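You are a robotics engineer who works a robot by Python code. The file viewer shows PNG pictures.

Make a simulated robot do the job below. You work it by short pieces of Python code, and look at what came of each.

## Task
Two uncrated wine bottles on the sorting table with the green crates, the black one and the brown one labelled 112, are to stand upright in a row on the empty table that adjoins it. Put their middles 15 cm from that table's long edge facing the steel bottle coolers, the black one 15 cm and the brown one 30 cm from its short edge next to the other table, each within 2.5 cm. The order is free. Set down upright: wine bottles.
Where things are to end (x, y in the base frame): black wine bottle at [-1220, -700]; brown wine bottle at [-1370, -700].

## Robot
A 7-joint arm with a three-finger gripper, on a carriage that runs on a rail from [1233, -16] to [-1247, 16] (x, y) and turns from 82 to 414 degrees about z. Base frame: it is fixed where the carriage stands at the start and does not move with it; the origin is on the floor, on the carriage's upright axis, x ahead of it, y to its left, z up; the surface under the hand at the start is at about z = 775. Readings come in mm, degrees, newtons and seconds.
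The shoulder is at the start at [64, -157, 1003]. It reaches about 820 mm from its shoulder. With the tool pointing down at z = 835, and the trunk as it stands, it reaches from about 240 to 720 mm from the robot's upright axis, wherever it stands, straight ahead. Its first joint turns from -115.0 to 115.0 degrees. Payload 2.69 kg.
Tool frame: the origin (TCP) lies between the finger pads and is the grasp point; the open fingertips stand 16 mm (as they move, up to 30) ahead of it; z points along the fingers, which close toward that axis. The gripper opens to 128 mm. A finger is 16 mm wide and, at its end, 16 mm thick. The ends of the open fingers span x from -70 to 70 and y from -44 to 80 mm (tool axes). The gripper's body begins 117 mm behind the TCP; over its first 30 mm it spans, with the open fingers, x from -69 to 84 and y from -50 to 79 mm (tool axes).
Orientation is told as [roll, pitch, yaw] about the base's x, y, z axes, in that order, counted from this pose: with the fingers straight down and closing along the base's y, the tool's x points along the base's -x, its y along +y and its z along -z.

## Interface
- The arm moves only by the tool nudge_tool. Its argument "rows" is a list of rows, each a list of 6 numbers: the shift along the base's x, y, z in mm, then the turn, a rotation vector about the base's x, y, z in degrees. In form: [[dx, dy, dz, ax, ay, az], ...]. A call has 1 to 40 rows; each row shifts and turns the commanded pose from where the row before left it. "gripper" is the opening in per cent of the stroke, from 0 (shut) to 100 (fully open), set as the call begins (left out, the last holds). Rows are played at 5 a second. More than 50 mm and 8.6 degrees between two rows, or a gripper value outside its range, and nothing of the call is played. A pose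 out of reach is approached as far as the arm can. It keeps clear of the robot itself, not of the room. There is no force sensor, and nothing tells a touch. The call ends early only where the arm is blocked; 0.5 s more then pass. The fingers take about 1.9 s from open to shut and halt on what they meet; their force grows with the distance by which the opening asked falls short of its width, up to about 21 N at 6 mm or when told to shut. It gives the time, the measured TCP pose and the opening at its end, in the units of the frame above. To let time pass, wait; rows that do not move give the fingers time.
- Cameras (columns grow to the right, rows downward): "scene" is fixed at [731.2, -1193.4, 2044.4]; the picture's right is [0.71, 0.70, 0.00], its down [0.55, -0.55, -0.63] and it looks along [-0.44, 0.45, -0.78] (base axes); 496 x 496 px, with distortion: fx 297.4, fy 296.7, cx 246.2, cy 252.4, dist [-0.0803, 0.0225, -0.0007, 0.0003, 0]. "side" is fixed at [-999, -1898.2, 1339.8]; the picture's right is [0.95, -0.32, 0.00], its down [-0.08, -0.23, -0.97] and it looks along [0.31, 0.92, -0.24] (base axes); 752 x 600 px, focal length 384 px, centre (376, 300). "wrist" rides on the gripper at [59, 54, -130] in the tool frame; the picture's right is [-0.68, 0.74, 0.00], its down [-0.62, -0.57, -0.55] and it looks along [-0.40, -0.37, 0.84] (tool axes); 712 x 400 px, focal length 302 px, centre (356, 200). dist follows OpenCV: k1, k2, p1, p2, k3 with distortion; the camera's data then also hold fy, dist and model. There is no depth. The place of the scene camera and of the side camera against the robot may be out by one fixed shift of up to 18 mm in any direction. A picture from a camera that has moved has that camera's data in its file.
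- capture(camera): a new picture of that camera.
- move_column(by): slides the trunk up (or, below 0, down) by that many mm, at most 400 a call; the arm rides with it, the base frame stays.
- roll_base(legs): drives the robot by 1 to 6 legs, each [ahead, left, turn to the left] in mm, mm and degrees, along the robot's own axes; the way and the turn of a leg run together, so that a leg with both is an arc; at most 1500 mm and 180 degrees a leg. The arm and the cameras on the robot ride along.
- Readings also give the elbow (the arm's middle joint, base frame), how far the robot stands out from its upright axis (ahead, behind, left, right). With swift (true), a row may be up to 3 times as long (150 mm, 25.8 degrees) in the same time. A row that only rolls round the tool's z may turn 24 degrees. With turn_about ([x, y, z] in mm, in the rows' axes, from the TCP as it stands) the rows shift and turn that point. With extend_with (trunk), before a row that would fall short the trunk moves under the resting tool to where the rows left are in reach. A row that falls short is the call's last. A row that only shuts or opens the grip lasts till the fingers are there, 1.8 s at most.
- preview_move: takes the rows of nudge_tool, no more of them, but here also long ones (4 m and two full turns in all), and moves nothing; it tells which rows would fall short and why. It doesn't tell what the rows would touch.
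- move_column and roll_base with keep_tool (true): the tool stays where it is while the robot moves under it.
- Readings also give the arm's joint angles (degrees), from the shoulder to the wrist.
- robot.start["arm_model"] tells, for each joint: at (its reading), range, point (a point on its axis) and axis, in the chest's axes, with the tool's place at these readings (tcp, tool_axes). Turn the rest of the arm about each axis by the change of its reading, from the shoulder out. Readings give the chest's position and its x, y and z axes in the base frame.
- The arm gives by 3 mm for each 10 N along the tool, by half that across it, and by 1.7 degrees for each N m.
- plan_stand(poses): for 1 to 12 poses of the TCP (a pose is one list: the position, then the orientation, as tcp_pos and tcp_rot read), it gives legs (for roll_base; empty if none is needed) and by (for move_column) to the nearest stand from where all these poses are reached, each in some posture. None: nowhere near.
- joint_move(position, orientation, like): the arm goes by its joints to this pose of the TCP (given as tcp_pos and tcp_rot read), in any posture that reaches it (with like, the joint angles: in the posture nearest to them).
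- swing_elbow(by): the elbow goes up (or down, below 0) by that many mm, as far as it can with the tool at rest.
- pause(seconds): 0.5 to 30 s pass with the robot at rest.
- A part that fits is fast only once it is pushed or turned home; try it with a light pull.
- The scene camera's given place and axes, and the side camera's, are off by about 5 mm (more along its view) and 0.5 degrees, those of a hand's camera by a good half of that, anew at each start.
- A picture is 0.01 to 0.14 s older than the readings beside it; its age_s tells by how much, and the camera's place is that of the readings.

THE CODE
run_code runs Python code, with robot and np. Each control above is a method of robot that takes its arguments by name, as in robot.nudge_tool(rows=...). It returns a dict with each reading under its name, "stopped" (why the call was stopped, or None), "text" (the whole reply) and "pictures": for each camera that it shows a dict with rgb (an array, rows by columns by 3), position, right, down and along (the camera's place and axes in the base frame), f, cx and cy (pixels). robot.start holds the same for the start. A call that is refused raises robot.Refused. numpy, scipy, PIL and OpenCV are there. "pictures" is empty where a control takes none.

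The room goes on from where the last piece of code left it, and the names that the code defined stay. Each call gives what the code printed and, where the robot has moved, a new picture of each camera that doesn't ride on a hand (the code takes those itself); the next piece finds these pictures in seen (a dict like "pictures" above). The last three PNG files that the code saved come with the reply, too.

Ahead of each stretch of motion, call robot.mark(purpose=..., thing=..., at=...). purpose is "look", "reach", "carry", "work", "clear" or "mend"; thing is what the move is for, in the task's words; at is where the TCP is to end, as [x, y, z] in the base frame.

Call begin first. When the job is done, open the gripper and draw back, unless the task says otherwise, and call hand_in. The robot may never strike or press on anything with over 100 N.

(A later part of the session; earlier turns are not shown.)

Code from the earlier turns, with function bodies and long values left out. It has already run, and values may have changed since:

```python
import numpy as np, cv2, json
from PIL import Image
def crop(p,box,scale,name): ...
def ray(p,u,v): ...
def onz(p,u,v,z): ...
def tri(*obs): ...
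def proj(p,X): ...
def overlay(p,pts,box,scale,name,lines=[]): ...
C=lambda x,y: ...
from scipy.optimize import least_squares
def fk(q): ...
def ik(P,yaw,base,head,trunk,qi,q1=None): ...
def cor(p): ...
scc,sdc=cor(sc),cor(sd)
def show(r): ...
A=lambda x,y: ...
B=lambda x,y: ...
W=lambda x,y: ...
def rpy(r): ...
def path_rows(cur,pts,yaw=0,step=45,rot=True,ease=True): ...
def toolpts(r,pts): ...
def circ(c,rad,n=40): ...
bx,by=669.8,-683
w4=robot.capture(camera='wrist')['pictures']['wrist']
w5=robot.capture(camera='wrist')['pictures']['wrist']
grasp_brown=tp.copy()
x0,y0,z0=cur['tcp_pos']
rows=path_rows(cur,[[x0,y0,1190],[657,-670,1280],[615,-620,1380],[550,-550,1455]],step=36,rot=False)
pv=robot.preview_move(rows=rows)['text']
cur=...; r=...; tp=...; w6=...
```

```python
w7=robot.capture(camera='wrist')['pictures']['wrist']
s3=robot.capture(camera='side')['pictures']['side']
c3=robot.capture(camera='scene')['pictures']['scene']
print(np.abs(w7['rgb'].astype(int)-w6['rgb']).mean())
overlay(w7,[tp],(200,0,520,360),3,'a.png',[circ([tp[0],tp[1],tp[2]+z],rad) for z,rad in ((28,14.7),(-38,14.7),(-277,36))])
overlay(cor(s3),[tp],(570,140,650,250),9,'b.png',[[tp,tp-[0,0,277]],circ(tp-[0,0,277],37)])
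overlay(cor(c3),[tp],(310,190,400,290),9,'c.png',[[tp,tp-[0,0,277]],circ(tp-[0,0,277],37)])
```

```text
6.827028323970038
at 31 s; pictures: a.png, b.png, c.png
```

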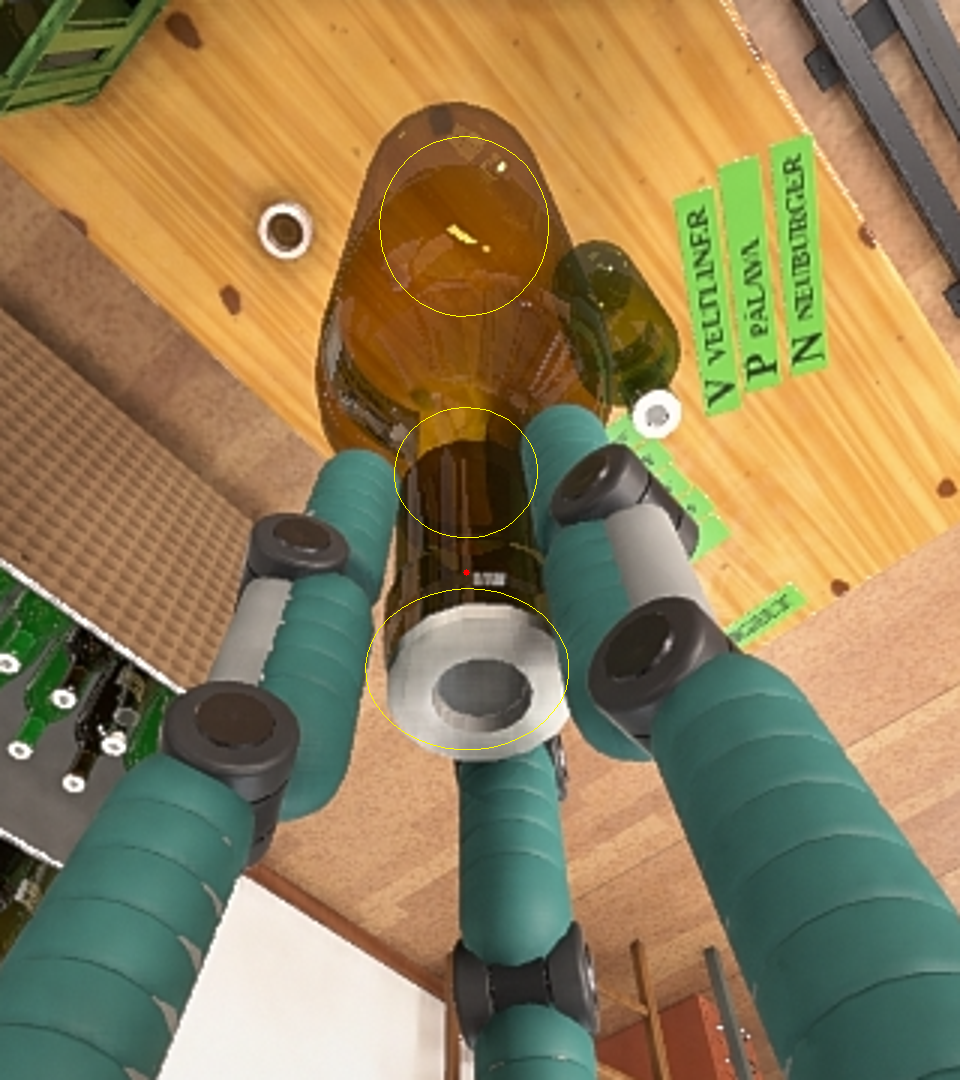

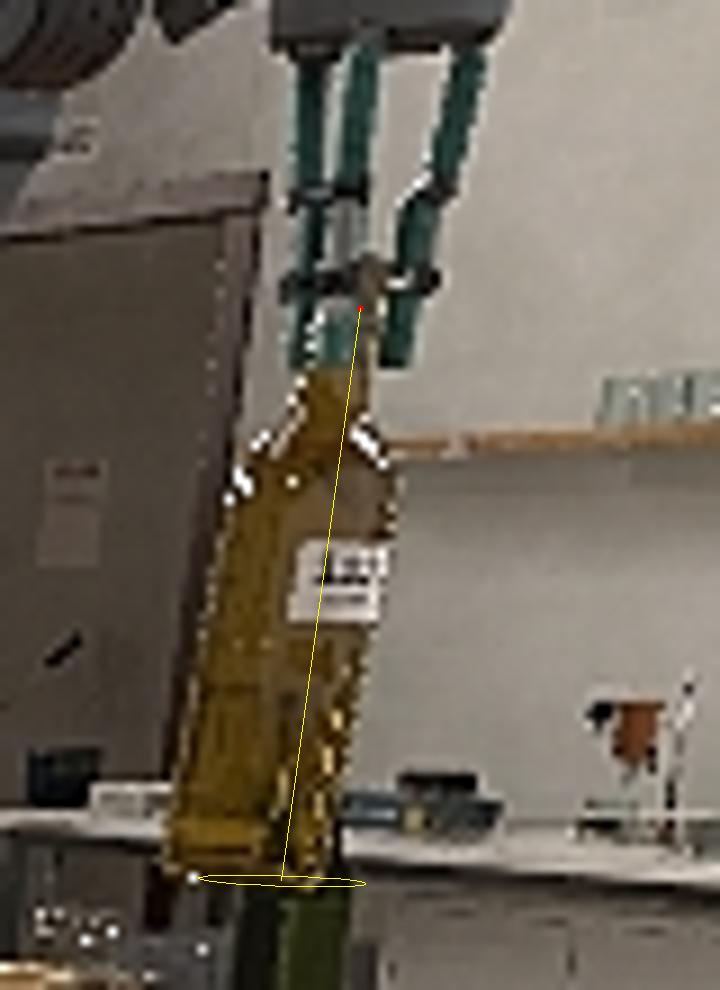

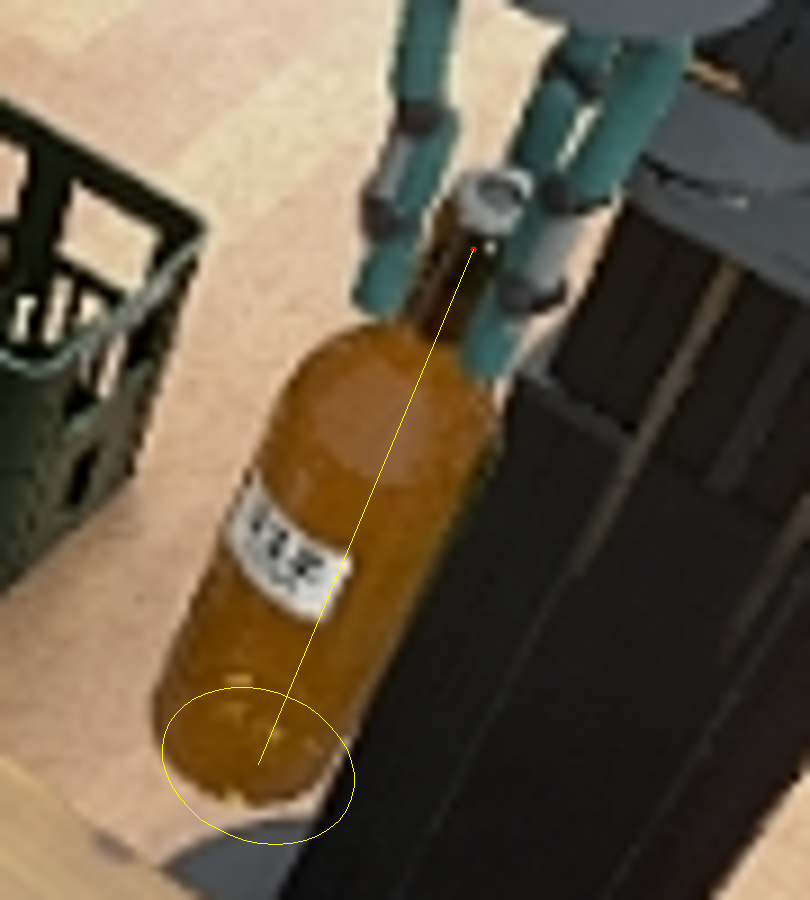

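```python
print('stack foot',[onz(scc,*q,0).round() for q in [(176,150),(160,156),(143,145)]])
def rail_legs(cur,xg):
    x,y,h=cur['robot x, y, heading']
    d=np.array([xg-x,(xg-x)*(-32/2480)])
    c,s_=np.cos(np.radians(h)),np.sin(np.radians(h))
    a,l=c*d[0]+s_*d[1],-s_*d[0]+c*d[1]
    n=int(np.ceil(np.hypot(a,l)/1490))
    return [[round(a/n,1),round(l/n,1),0]]*n
legs=rail_legs(cur,-1245);print(legs)
r=robot.roll_base(legs=legs); show(r); cur=r
tp=np.array(cur['tcp_pos'])
w8=robot.capture(camera='wrist')['pictures']['wrist']
s4=robot.capture(camera='side')['pictures']['side']
overlay(w8,[tp,[-1370,-700,775],[-1220,-700,775]],(0,0,712,400),2,'a.png',[circ([tp[0],tp[1],tp[2]+z],rad) for z,rad in ((28,14.7),(-38,14.7),(-277,36))]+[[[-1700,-850,775],[-1070,-850,775],[-1070,-350,775],[-1700,-350,775]]])
overlay(cor(s4),[tp],(60,60,300,460),2.6,'b.png',[[tp,tp-[0,0,277]],circ(tp-[0,0,277],37),circ([-1370,-700,775],37),[[-1600,-850,775],[-1070,-850,775],[-1070,-350,775],[-1700,-350,775]]])
```

```text
stack foot [array([-2181.,   525.,     0.]), array([-2216.,   311.,     0.]), array([-2587.,   304.,     0.])]
[[np.float64(-3.8), np.float64(-904.4), 0], [np.float64(-3.8), np.float64(-904.4), 0]]
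time_s: 40.5
tcp_pos: [-1263.3, -526.3, 1454.3]
tcp_rot: [0.1, -0.5, -0.7]
finger_gap: 29.9
joint angles: [11.6, -15.4, 17.2, 54.2, -53.1, 139.4, -140.0]
elbow: [-1272.3, -318.0, 1630.6]
trunk travel left (down, up): [-981.0, 9.0]
robot x, y, heading: [-1242.9, 14.8, -91.2]
stands out: [603.0, 218.0, 2687.0, 218.0]
chest position: [-1243.4, 14.8, 1363.2]
chest axes: [[-0.0217, -0.9998, -0.0012], [0.9998, -0.0217, 0.0005], [-0.0005, -0.0012, 1.0]]
stopped None
at 41 s; pictures: scene, side, a.png, b.png
```

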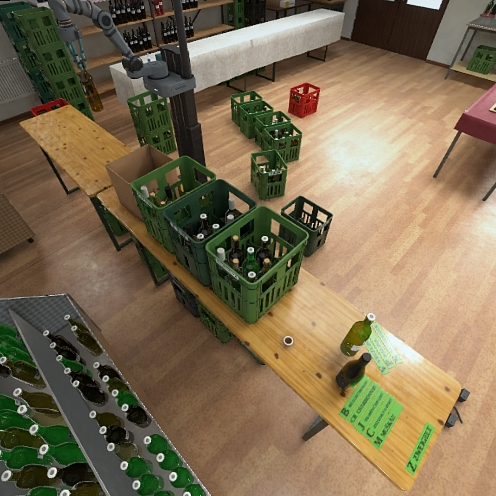

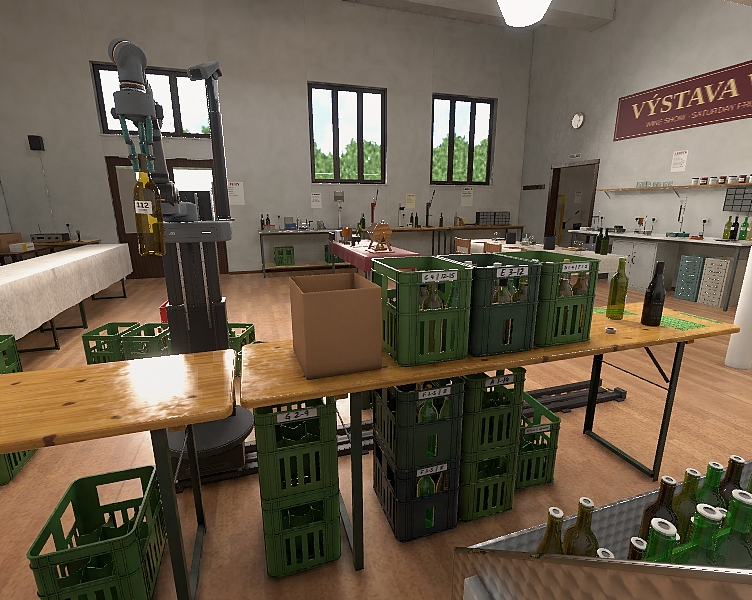

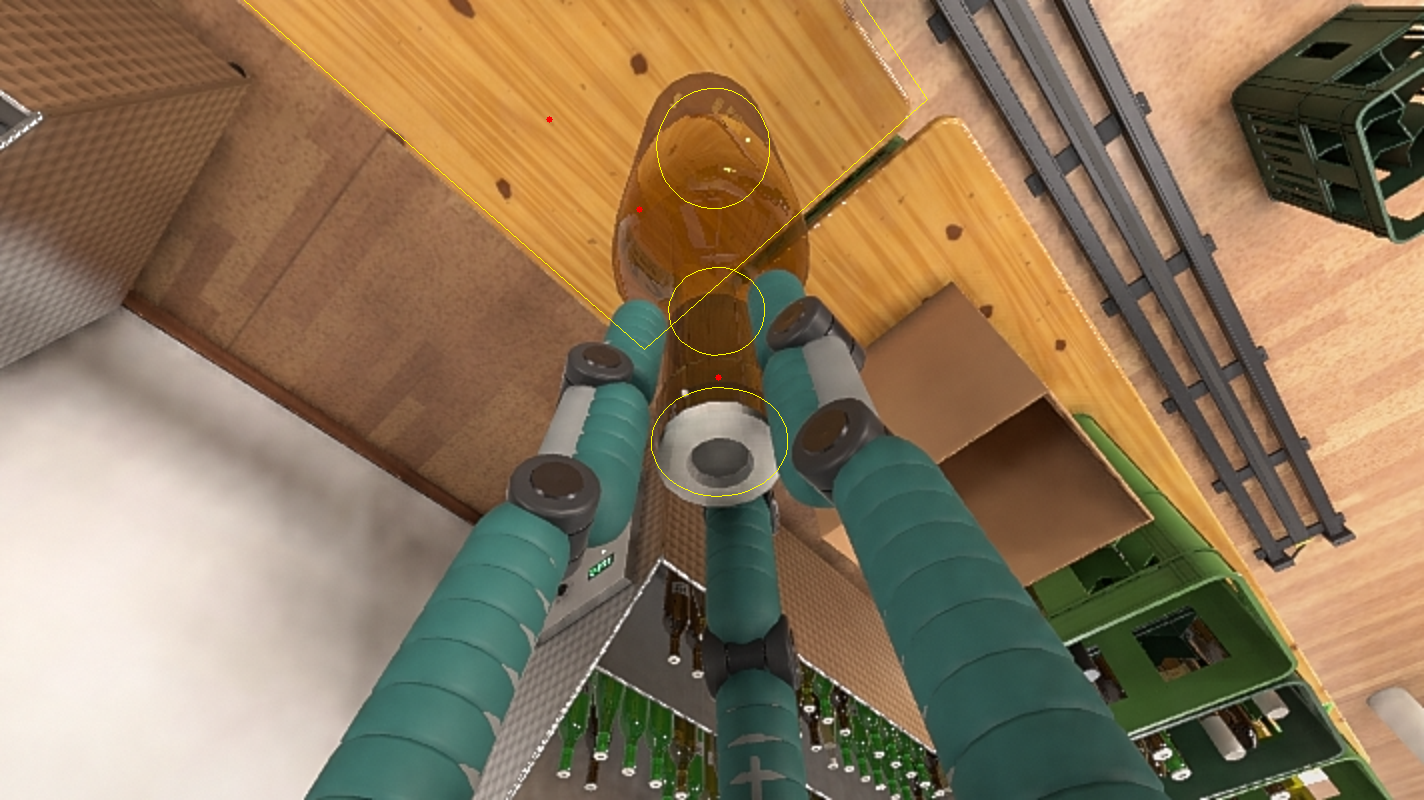

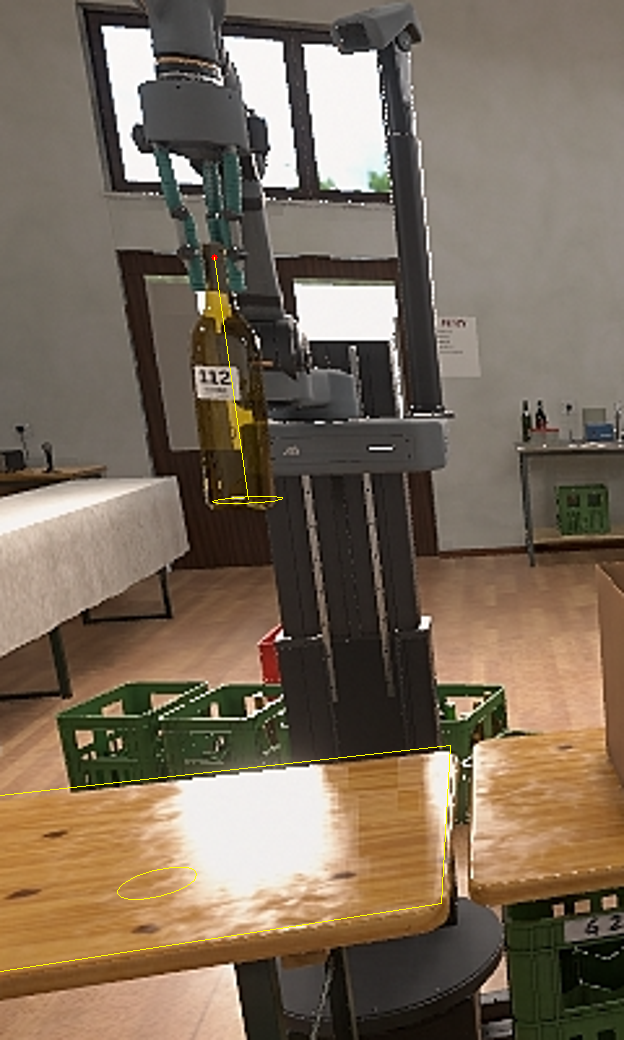

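```python
ims=[np.array(Image.fromarray(p['rgb']).crop((315,180,405,270)).resize((540,540),Image.BICUBIC)) for p in (w5,w6,w7,w8)]
for im in ims:
    for k in range(0,540,60):
        cv2.line(im,(k,0),(k,8),(255,0,0),1);cv2.line(im,(0,k),(8,k),(255,0,0),1)
Image.fromarray(np.vstack([np.hstack(ims[:2]),np.hstack(ims[2:])])).save('a.png')
ims=[np.array(Image.fromarray(p['rgb']).crop((295,25,415,165)).resize((600,700),Image.BICUBIC)) for p in (w5,w8)]
Image.fromarray(np.hstack(ims)).save('b.png')
overlay(cor(s4),[tp],(110,120,190,270),7,'c.png',[[tp,tp-[0,0,277]],circ(tp-[0,0,277],37),circ(tp+[0,0,28],15)])
print([onz(w8,*W(*q),775).round() for q in [(243,3),(400,137),(600,312),(845,3),(905,95),(880,140),(812,207)]])
print('knot',tri((w8,*W(638,63)),(sdc,*( (0+242/3-.5),230+453/3-.5))), tri((w8,*W(503,188)),(sdc,347/3-.5,230+562/3-.5)),onz(w8,*W(638,63),775),onz(w8,*W(503,188),775))
```

```text
[array([-1679.,  -854.,   775.]), array([-1485.,  -851.,   775.]), array([-1157.,  -852.,   775.]), array([-1217.,  -364.,   775.]), array([-1092.,  -366.,   775.]), array([-1071.,  -418.,   775.]), array([-1064.,  -531.,   775.])]
knot (array([-1410.2,  -598.7,   811.9]), [79.3, 79.3]) (array([-1357.2,  -808.2,   774.9]), [2.8, 2.8]) [-1336.19058184  -576.0721546    775.        ] [-1359.87868414  -808.996486     775.        ]
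at 41 s; pictures: a.png, b.png, c.png
```

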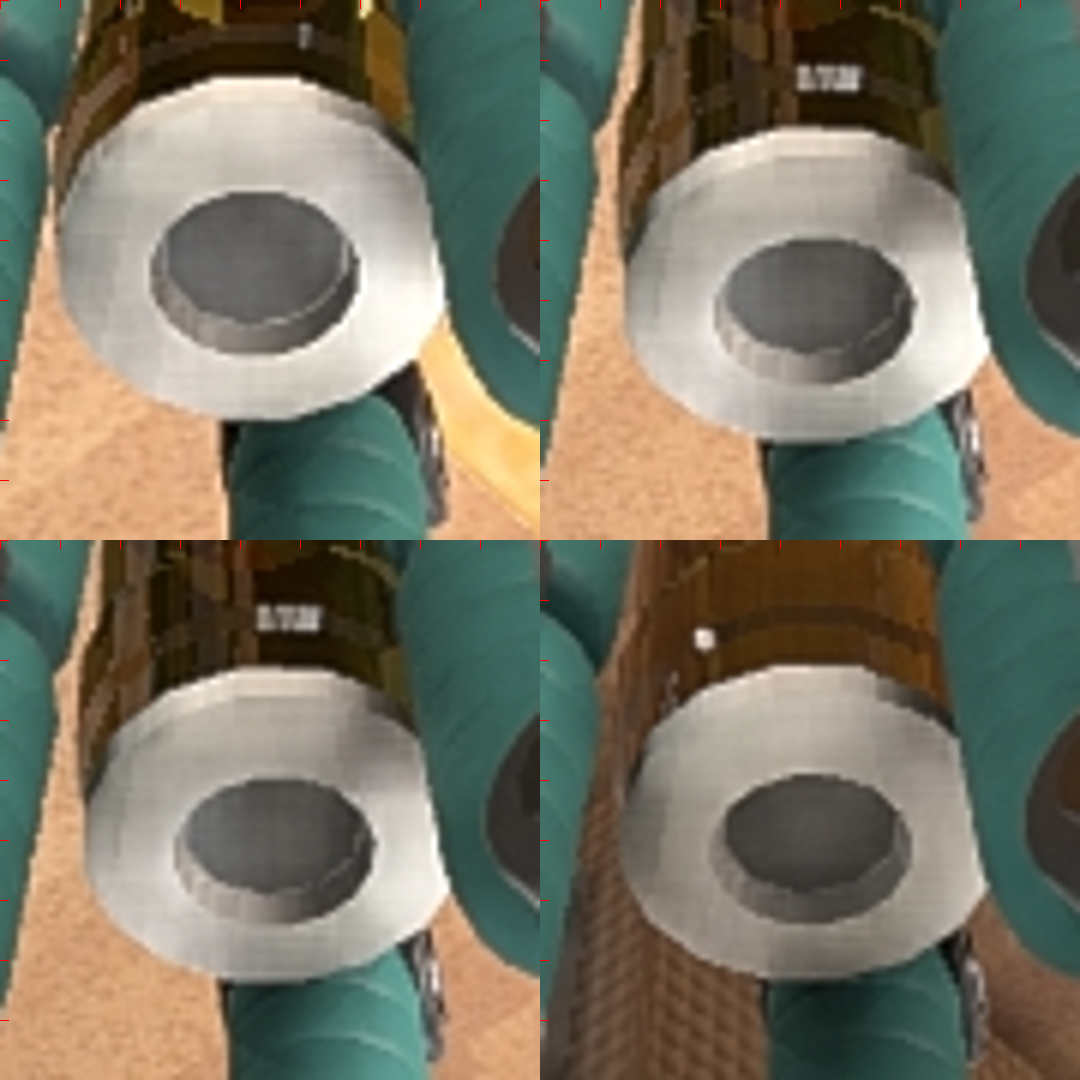

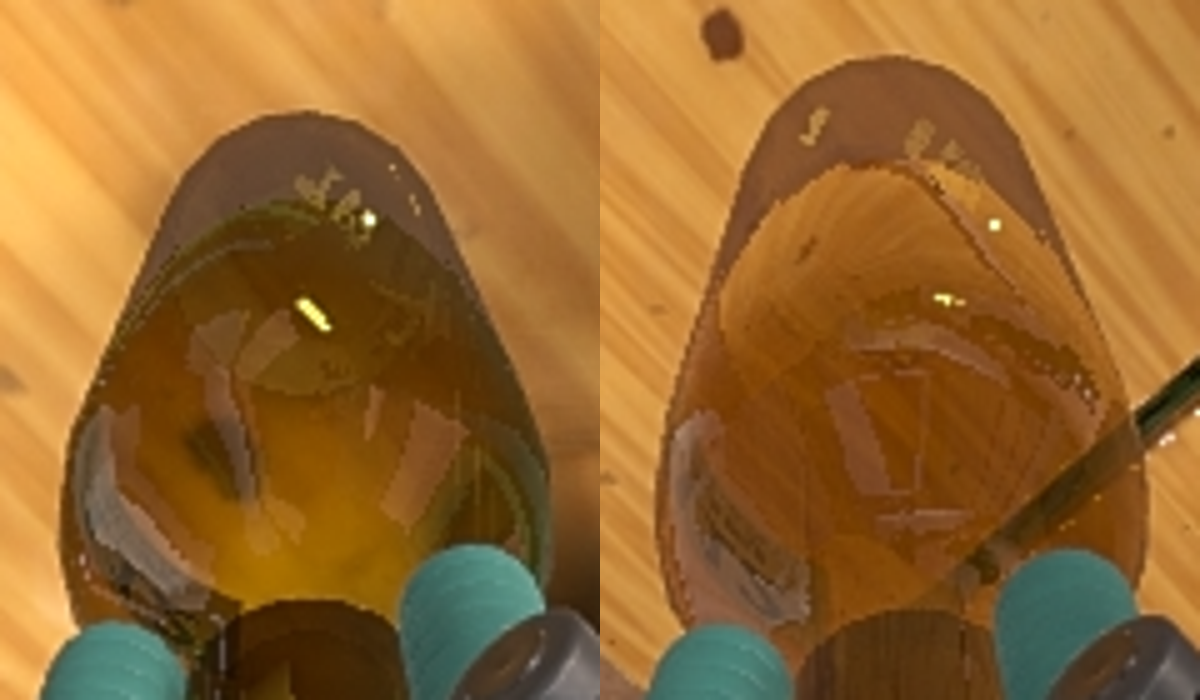

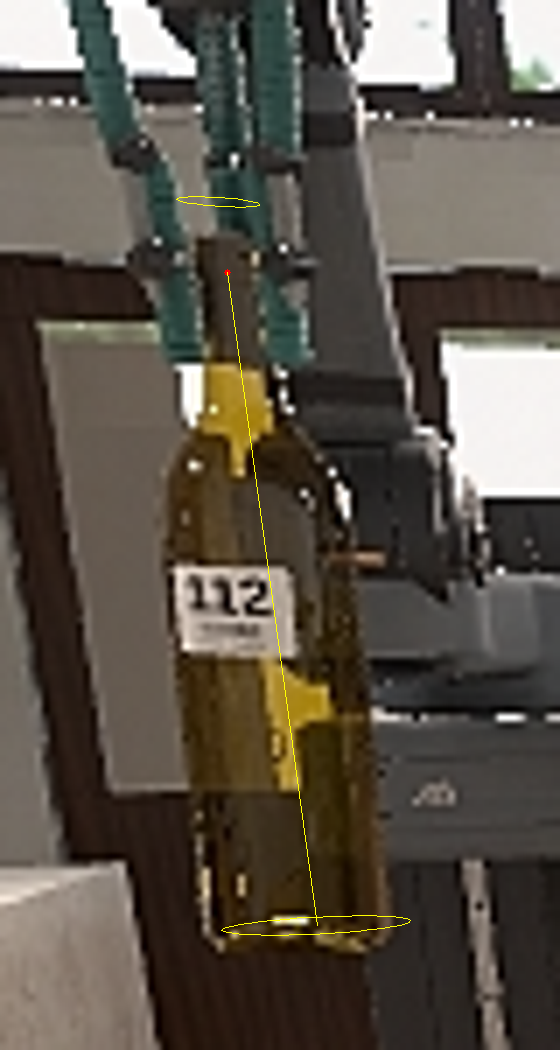

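```python
def camvec(p,u,v): # ray with unit depth
    return np.array(p['along'])+(u-p['cx'])/p['f']*np.array(p['right'])+(v-p['cy'])/p['f']*np.array(p['down'])
H=lambda x,y:(315+x/6-.5,180+y/6-.5)
Bq=lambda x,y:(295+x/5-.5,25+y/5-.5)
# reference: bottle upright on the table
v5=camvec(w5,*H(255.5,273)); d5=(1081-w5['position'][2])/v5[2]; T5=w5['position']+v5*d5
def bottom(p,uv,T,ref=None):
    v=camvec(p,*uv)
    return v
print('top ref',T5-grasp_brown,d5)
def cone_fit(p,T,edgepts,Lb,rad):
    # find axis so that bottom circle (at Lb below top, radius rad) is tangent to silhouette points
    def f(a):
        ax=np.array([a[0],a[1],-np.sqrt(1-a[0]**2-a[1]**2)]);C=T+ax*Lb;res=[]
        for uv in edgepts:
            o,d=ray(p,*uv);X=o+d*((C-o)@ax)/(d@ax);res.append(np.linalg.norm(X-C)-rad)
        return res
    r_=least_squares(f,[0,0]);return r_.x,r_.fun
e5=[Bq(*q) for q in [(178,182),(232,127),(308,110),(372,131),(420,178)]]
e8=[Bq(x-600,y) for x,y in [(757,148),(812,78),(888,55),(962,80),(1020,145)]]
a5,f5=cone_fit(w5,T5,e5,298,36.5);print(np.degrees(a5),f5.round(1))
v8=camvec(w8,*H(272,308));T8=w8['position']+v8*d5*209/201
a8,f8=cone_fit(w8,T8,e8,298,36.5);print(np.degrees(a8),f8.round(1),'top-tcp',T8-tp)
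da=a8-a5; ax=np.array([da[0],da[1],-np.sqrt(1-da@da)]); print('lean',np.degrees(da))
```

```text
top ref [-0.34610794 -0.16137646 27.7       ] 128.7898898211671
[-0.27428867 -0.30768813] [-0.2  0.2  0.1 -0.1 -0.1]
[-2.61161376  1.14663473] [-0.5  0.3  0.4 -0.4 -0.2] top-tcp [ 4.45526797 -3.7041064  26.96912674]
lean [-2.33732509  1.45432286]
at 41 s; pictures: none, as the robot has not moved
```

```python
def path_rows2(cur,pts,rv,step=36,ease=True):
    rows=np.array(path_rows(cur,pts,step=step,rot=False,ease=ease))
    l=np.linalg.norm(rows[:,:3],axis=1); rows[:,3:]=np.outer(l/l.sum(),rv)
    return rows.round(2).tolist()
rv=np.degrees(np.cross(ax,[0,0,-1])); print(rv)
rows=path_rows2(cur,[[-1325,-620,1345],[-1362,-678,1225],[-1373,-697,1140],[-1373,-697,1078]],rv)
pv=robot.preview_move(rows=rows+[[0,0,-26,0,0,0]])['text'];print(pv)
if pv.startswith('every'):
    robot.mark(purpose='carry',thing='brown wine bottle',at=[-1373,-697,1054])
    r=robot.nudge_tool(rows=rows); show(r); cur=r
    tp=np.array(cur['tcp_pos'])
    w9=robot.capture(camera='wrist')['pictures']['wrist']
    s5=robot.capture(camera='side')['pictures']['side']
    overlay(w9,[tp,[-1370,-700,775],[-1220,-700,775]],(0,0,712,400),2,'a.png',[circ([-1370,-700,tp[2]+z],rad) for z,rad in ((25,14.7),(-273,36.5))]+[[[-1500,-850,775],[-1070,-850,775],[-1070,-350,775],[-1500,-350,775]]])
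    overlay(cor(s5),[tp],(0,200,150,430),4.5,'b.png',[[[-1370,-700,775],[-1370,-700,1100]],circ([-1370,-700,775],37)])
    Image.fromarray(np.hstack([np.array(Image.fromarray(w9['rgb']).crop((295,25,415,165)).resize((600,700),Image.BICUBIC)),np.pad(np.array(Image.fromarray(w9['rgb']).crop((315,180,405,270)).resize((540,540),Image.BICUBIC)),((0,160),(0,0),(0,0)))])).save('c.png')
```

```text
[-1.45432286 -2.33732509 -0.        ]
every row is in reach
time_s: 44.7
tcp_pos: [-1370.9, -698.7, 1081.4]
tcp_rot: [-1.3, -2.5, -0.6]
finger_gap: 29.6
joint angles: [18.6, -10.0, 69.2, 46.9, -17.7, 74.3, -121.3]
elbow: [-1347.3, -470.5, 1433.8]
joints allow a turn about the tool's z of: [310.0, -50.0]
trunk travel left (down, up): [-981.0, 9.0]
robot x, y, heading: [-1243.0, 14.8, -91.2]
stands out: [767.0, 218.0, 2687.0, 218.0]
chest position: [-1243.2, 14.6, 1363.2]
chest axes: [[-0.0216, -0.9998, -0.0013], [0.9998, -0.0216, 0.0002], [-0.0002, -0.0013, 1.0]]
stopped None
at 45 s; pictures: scene, side, a.png, b.png, c.png
```

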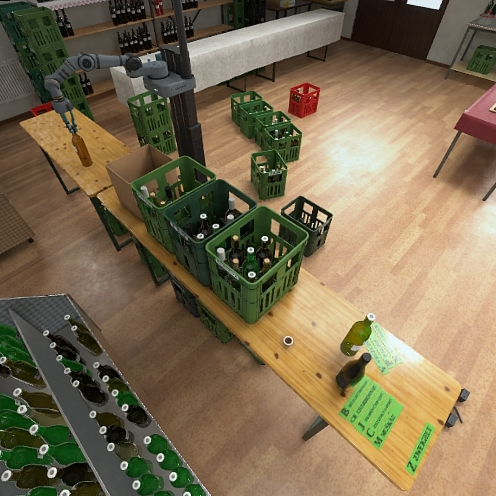

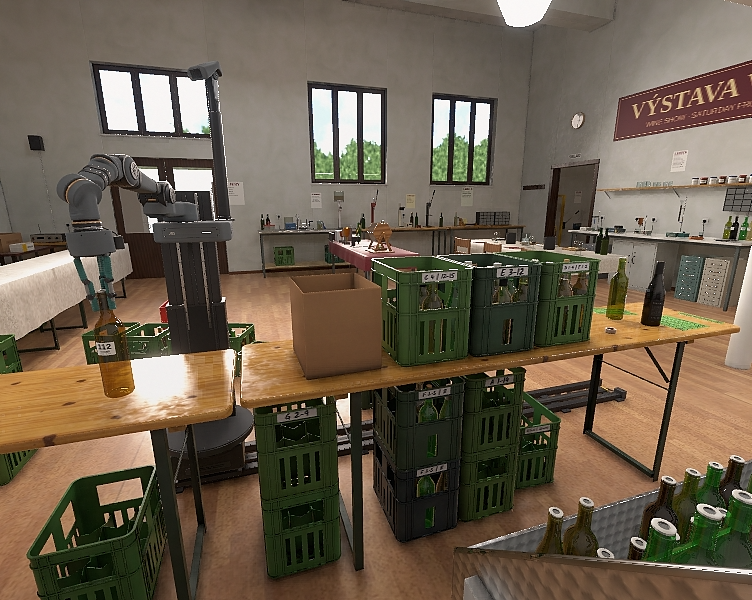

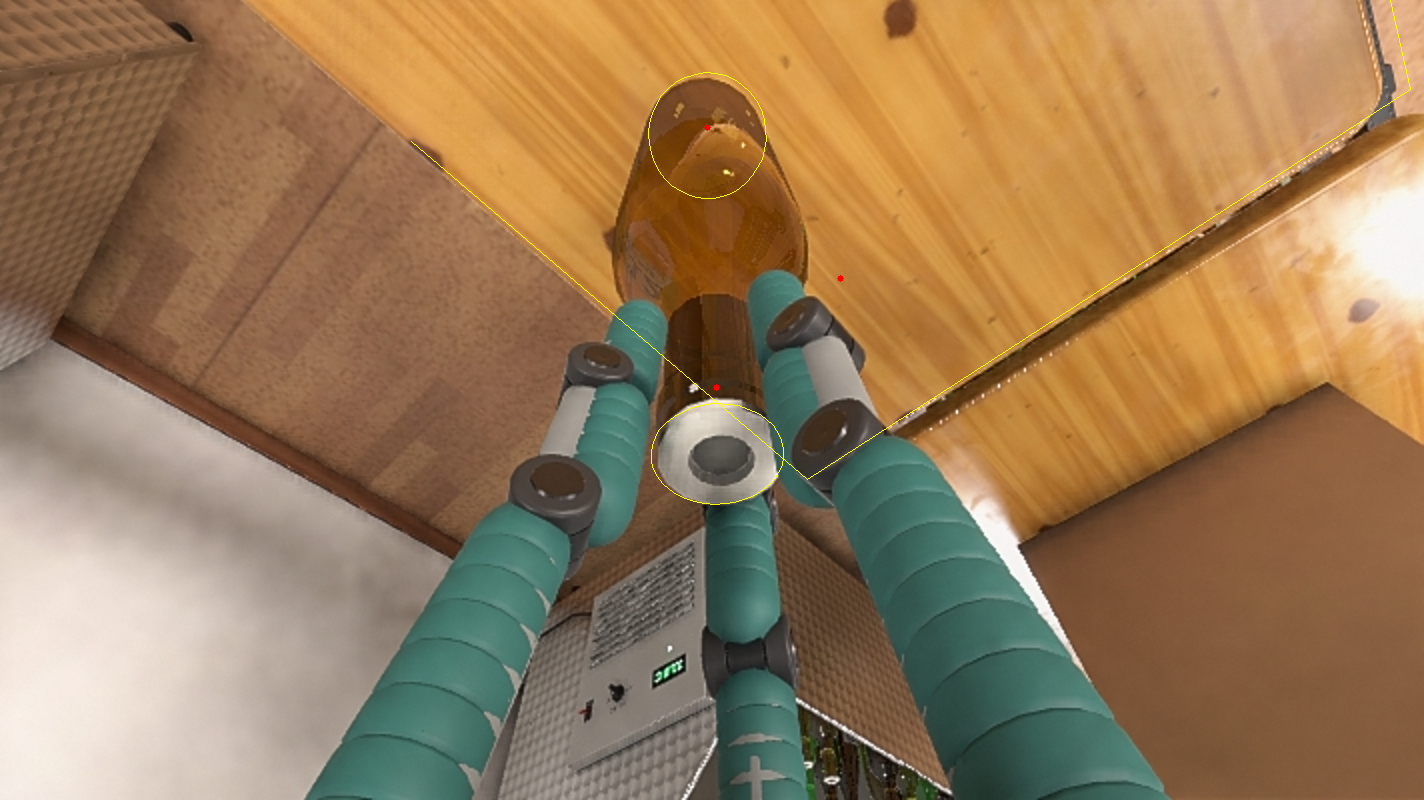

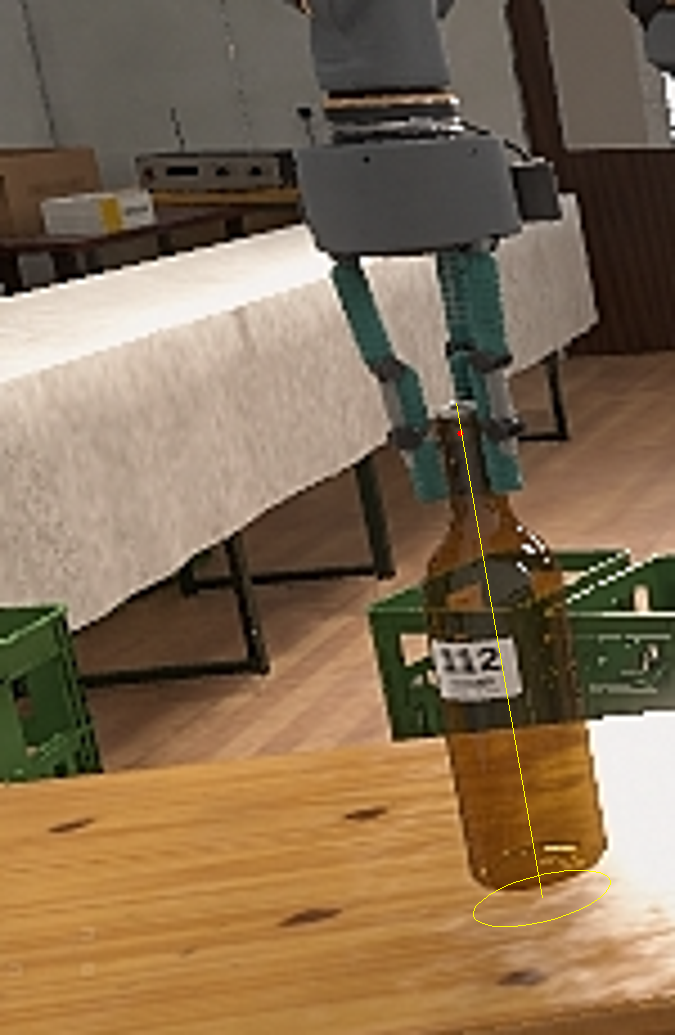

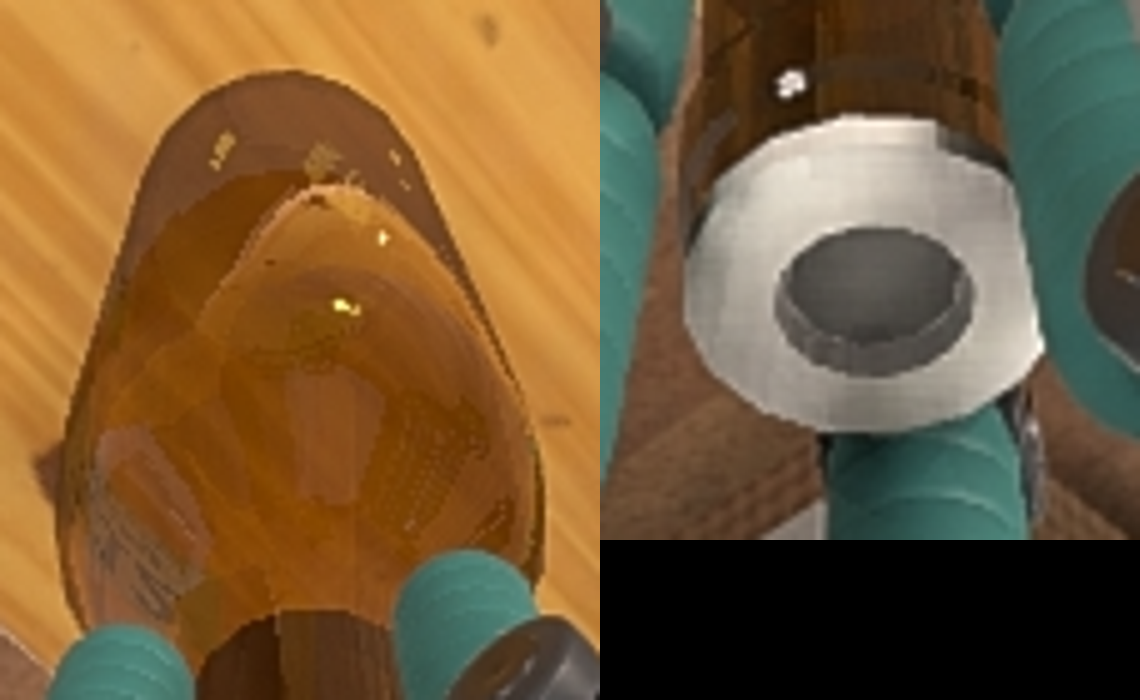

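```python
rows=[[0,0.3,-8,0,0,0],[0,0.4,-9,0,0,0],[0,0.3,-6,0,0,0],[0,0,-4,0,0,0],[0,0,-2.5,0,0,0]]
r=robot.nudge_tool(rows=rows); show(r); cur=r
tp=np.array(cur['tcp_pos'])
w10=robot.capture(camera='wrist')['pictures']['wrist']
s6=robot.capture(camera='side')['pictures']['side']
overlay(cor(s6),[tp],(60,270,160,430),6,'b.png',[[[-1370,-700,775],[-1370,-700,1081]],circ([-1370,-700,775],37)])
def handview(p,name):
    Image.fromarray(np.hstack([np.array(Image.fromarray(p['rgb']).crop((295,25,415,165)).resize((600,700),Image.BICUBIC)),np.pad(np.array(Image.fromarray(p['rgb']).crop((315,180,405,270)).resize((540,540),Image.BICUBIC)),((0,160),(0,0),(0,0)))])).save(name)
handview(w10,'c.png')
```

```text
time_s: 46.1
tcp_pos: [-1371.6, -697.2, 1056.2]
tcp_rot: [-1.1, -2.6, -0.7]
finger_gap: 29.6
joint angles: [18.3, -9.6, 73.0, 45.1, -16.8, 72.0, -120.8]
elbow: [-1347.3, -473.2, 1416.2]
joints allow a turn about the tool's z of: [310.0, -50.0]
trunk travel left (down, up): [-981.0, 9.0]
robot x, y, heading: [-1243.0, 14.8, -91.2]
stands out: [767.0, 218.0, 2687.0, 218.0]
chest position: [-1242.0, 15.2, 1364.2]
chest axes: [[-0.0215, -0.9998, -0.0004], [0.9998, -0.0215, 0.0], [0.0, -0.0004, 1.0]]
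stopped None
at 46 s; pictures: scene, side, b.png, c.png
```

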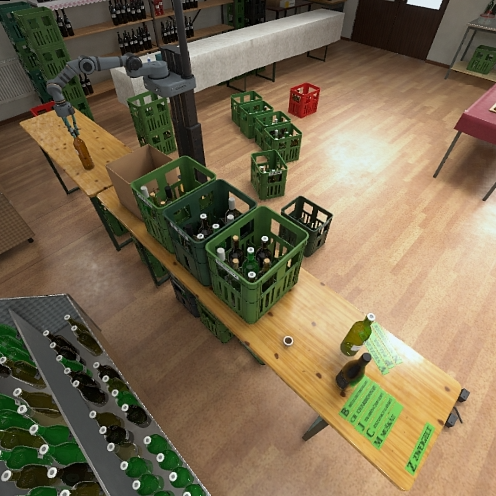

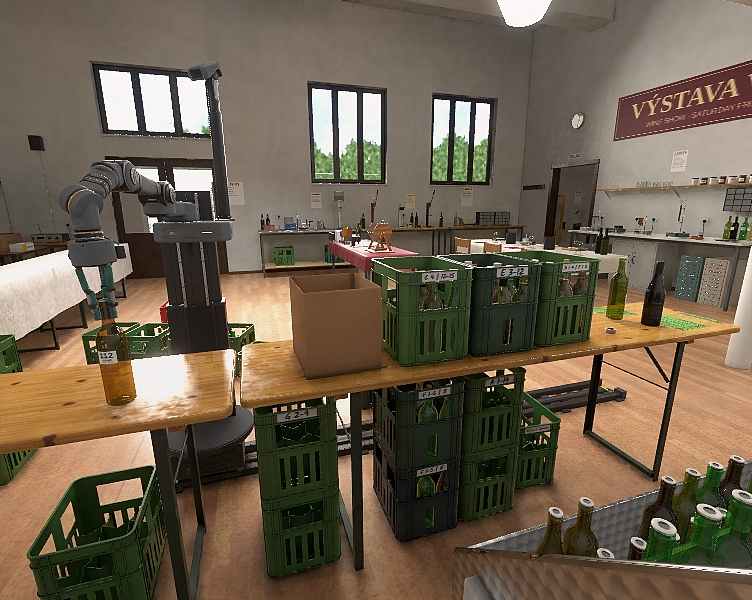

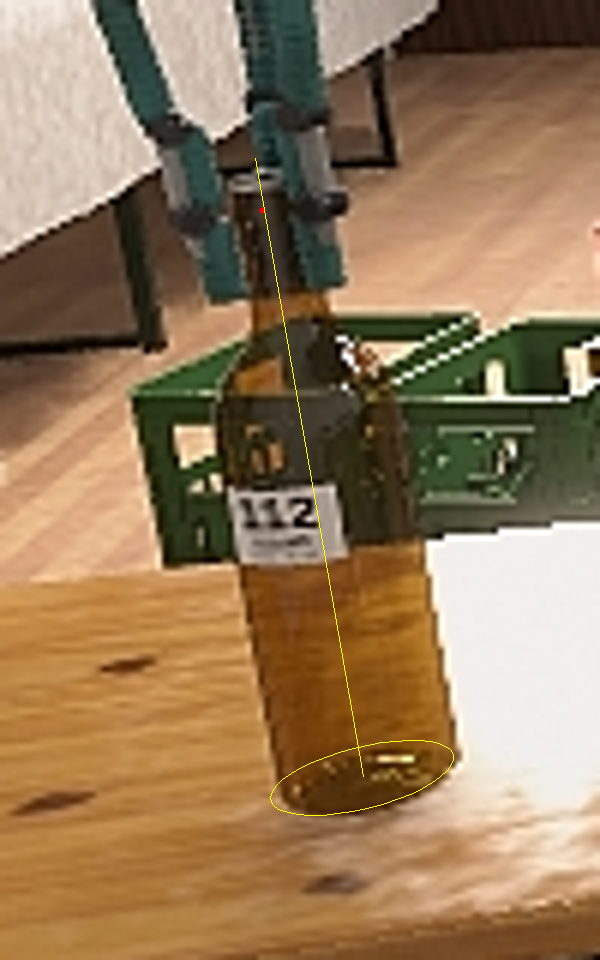

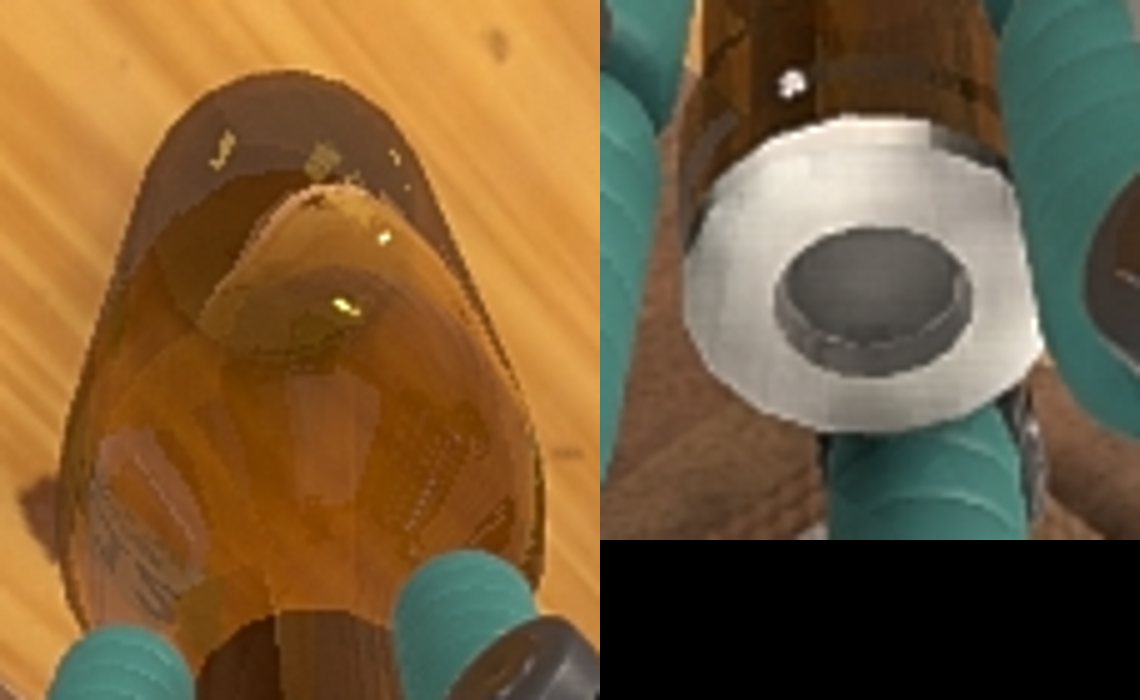

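```python
x0,y0,z0=cur['tcp_pos']
rv=(rpy(cur).inv()).as_rotvec(degrees=True); rv[2]=0
rows=path_rows2(cur,[[x0,y0,1128],[x0+20,y0+8,1160],[x0+70,y0+25,1180],[-1215,-655,1187]],rv,step=36)
pv=robot.preview_move(rows=rows)['text'];print(pv)
if pv.startswith('every'):
    robot.mark(purpose='clear',thing='brown wine bottle',at=[-1215,-655,1187])
    r=robot.nudge_tool(rows=[[0,0,0,0,0,0]],gripper=60); show(r)
    w11=robot.capture(camera='wrist')['pictures']['wrist']; handview(w11,'c.png')
    r=robot.nudge_tool(rows=rows); show(r); cur=r
    w12=robot.capture(camera='wrist')['pictures']['wrist']
    s7=robot.capture(camera='side')['pictures']['side']
    overlay(cor(s7),[[-1370,-700,775]],(60,200,260,430),4,'b.png',[[[-1370,-700,775],[-1370,-700,1081]],circ([-1370,-700,775],37)])
    overlay(w11,[[-1370,-700,775]],(0,0,712,400),2,'a.png',[circ([-1370,-700,z],rad) for z,rad in ((1081,14.7),(783,36.5))])
```

```text
every row is in reach
time_s: 47.8
tcp_pos: [-1371.3, -697.0, 1050.3]
tcp_rot: [-1.2, -3.0, -0.7]
finger_gap: 77.4
joint angles: [18.5, -9.5, 73.6, 45.0, -16.2, 71.3, -121.0]
elbow: [-1347.8, -472.3, 1412.2]
joints allow a turn about the tool's z of: [310.0, -50.0]
trunk travel left (down, up): [-981.0, 9.0]
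robot x, y, heading: [-1243.0, 14.8, -91.2]
stands out: [766.0, 218.0, 2687.0, 218.0]
chest position: [-1242.0, 15.5, 1364.1]
chest axes: [[-0.0216, -0.9998, -0.0001], [0.9998, -0.0216, 0.0], [0.0, -0.0001, 1.0]]
stopped None
time_s: 50.2
tcp_pos: [-1216.4, -654.1, 1182.3]
tcp_rot: [-0.4, -0.2, -1.0]
finger_gap: 77.4
joint angles: [11.4, -20.3, 47.2, 69.0, -20.7, 74.7, -102.3]
elbow: [-1246.7, -429.6, 1536.6]
joints allow a turn about the tool's z of: [290.0, -70.0]
trunk travel left (down, up): [-981.0, 9.0]
robot x, y, heading: [-1243.0, 14.8, -91.2]
stands out: [719.0, 218.0, 2687.0, 218.0]
chest position: [-1241.7, 15.5, 1364.1]
chest axes: [[-0.0216, -0.9998, -0.0001], [0.9998, -0.0216, -0.0003], [0.0003, -0.0001, 1.0]]
stopped None
at 50 s; pictures: scene, side, c.png, b.png, a.png
```

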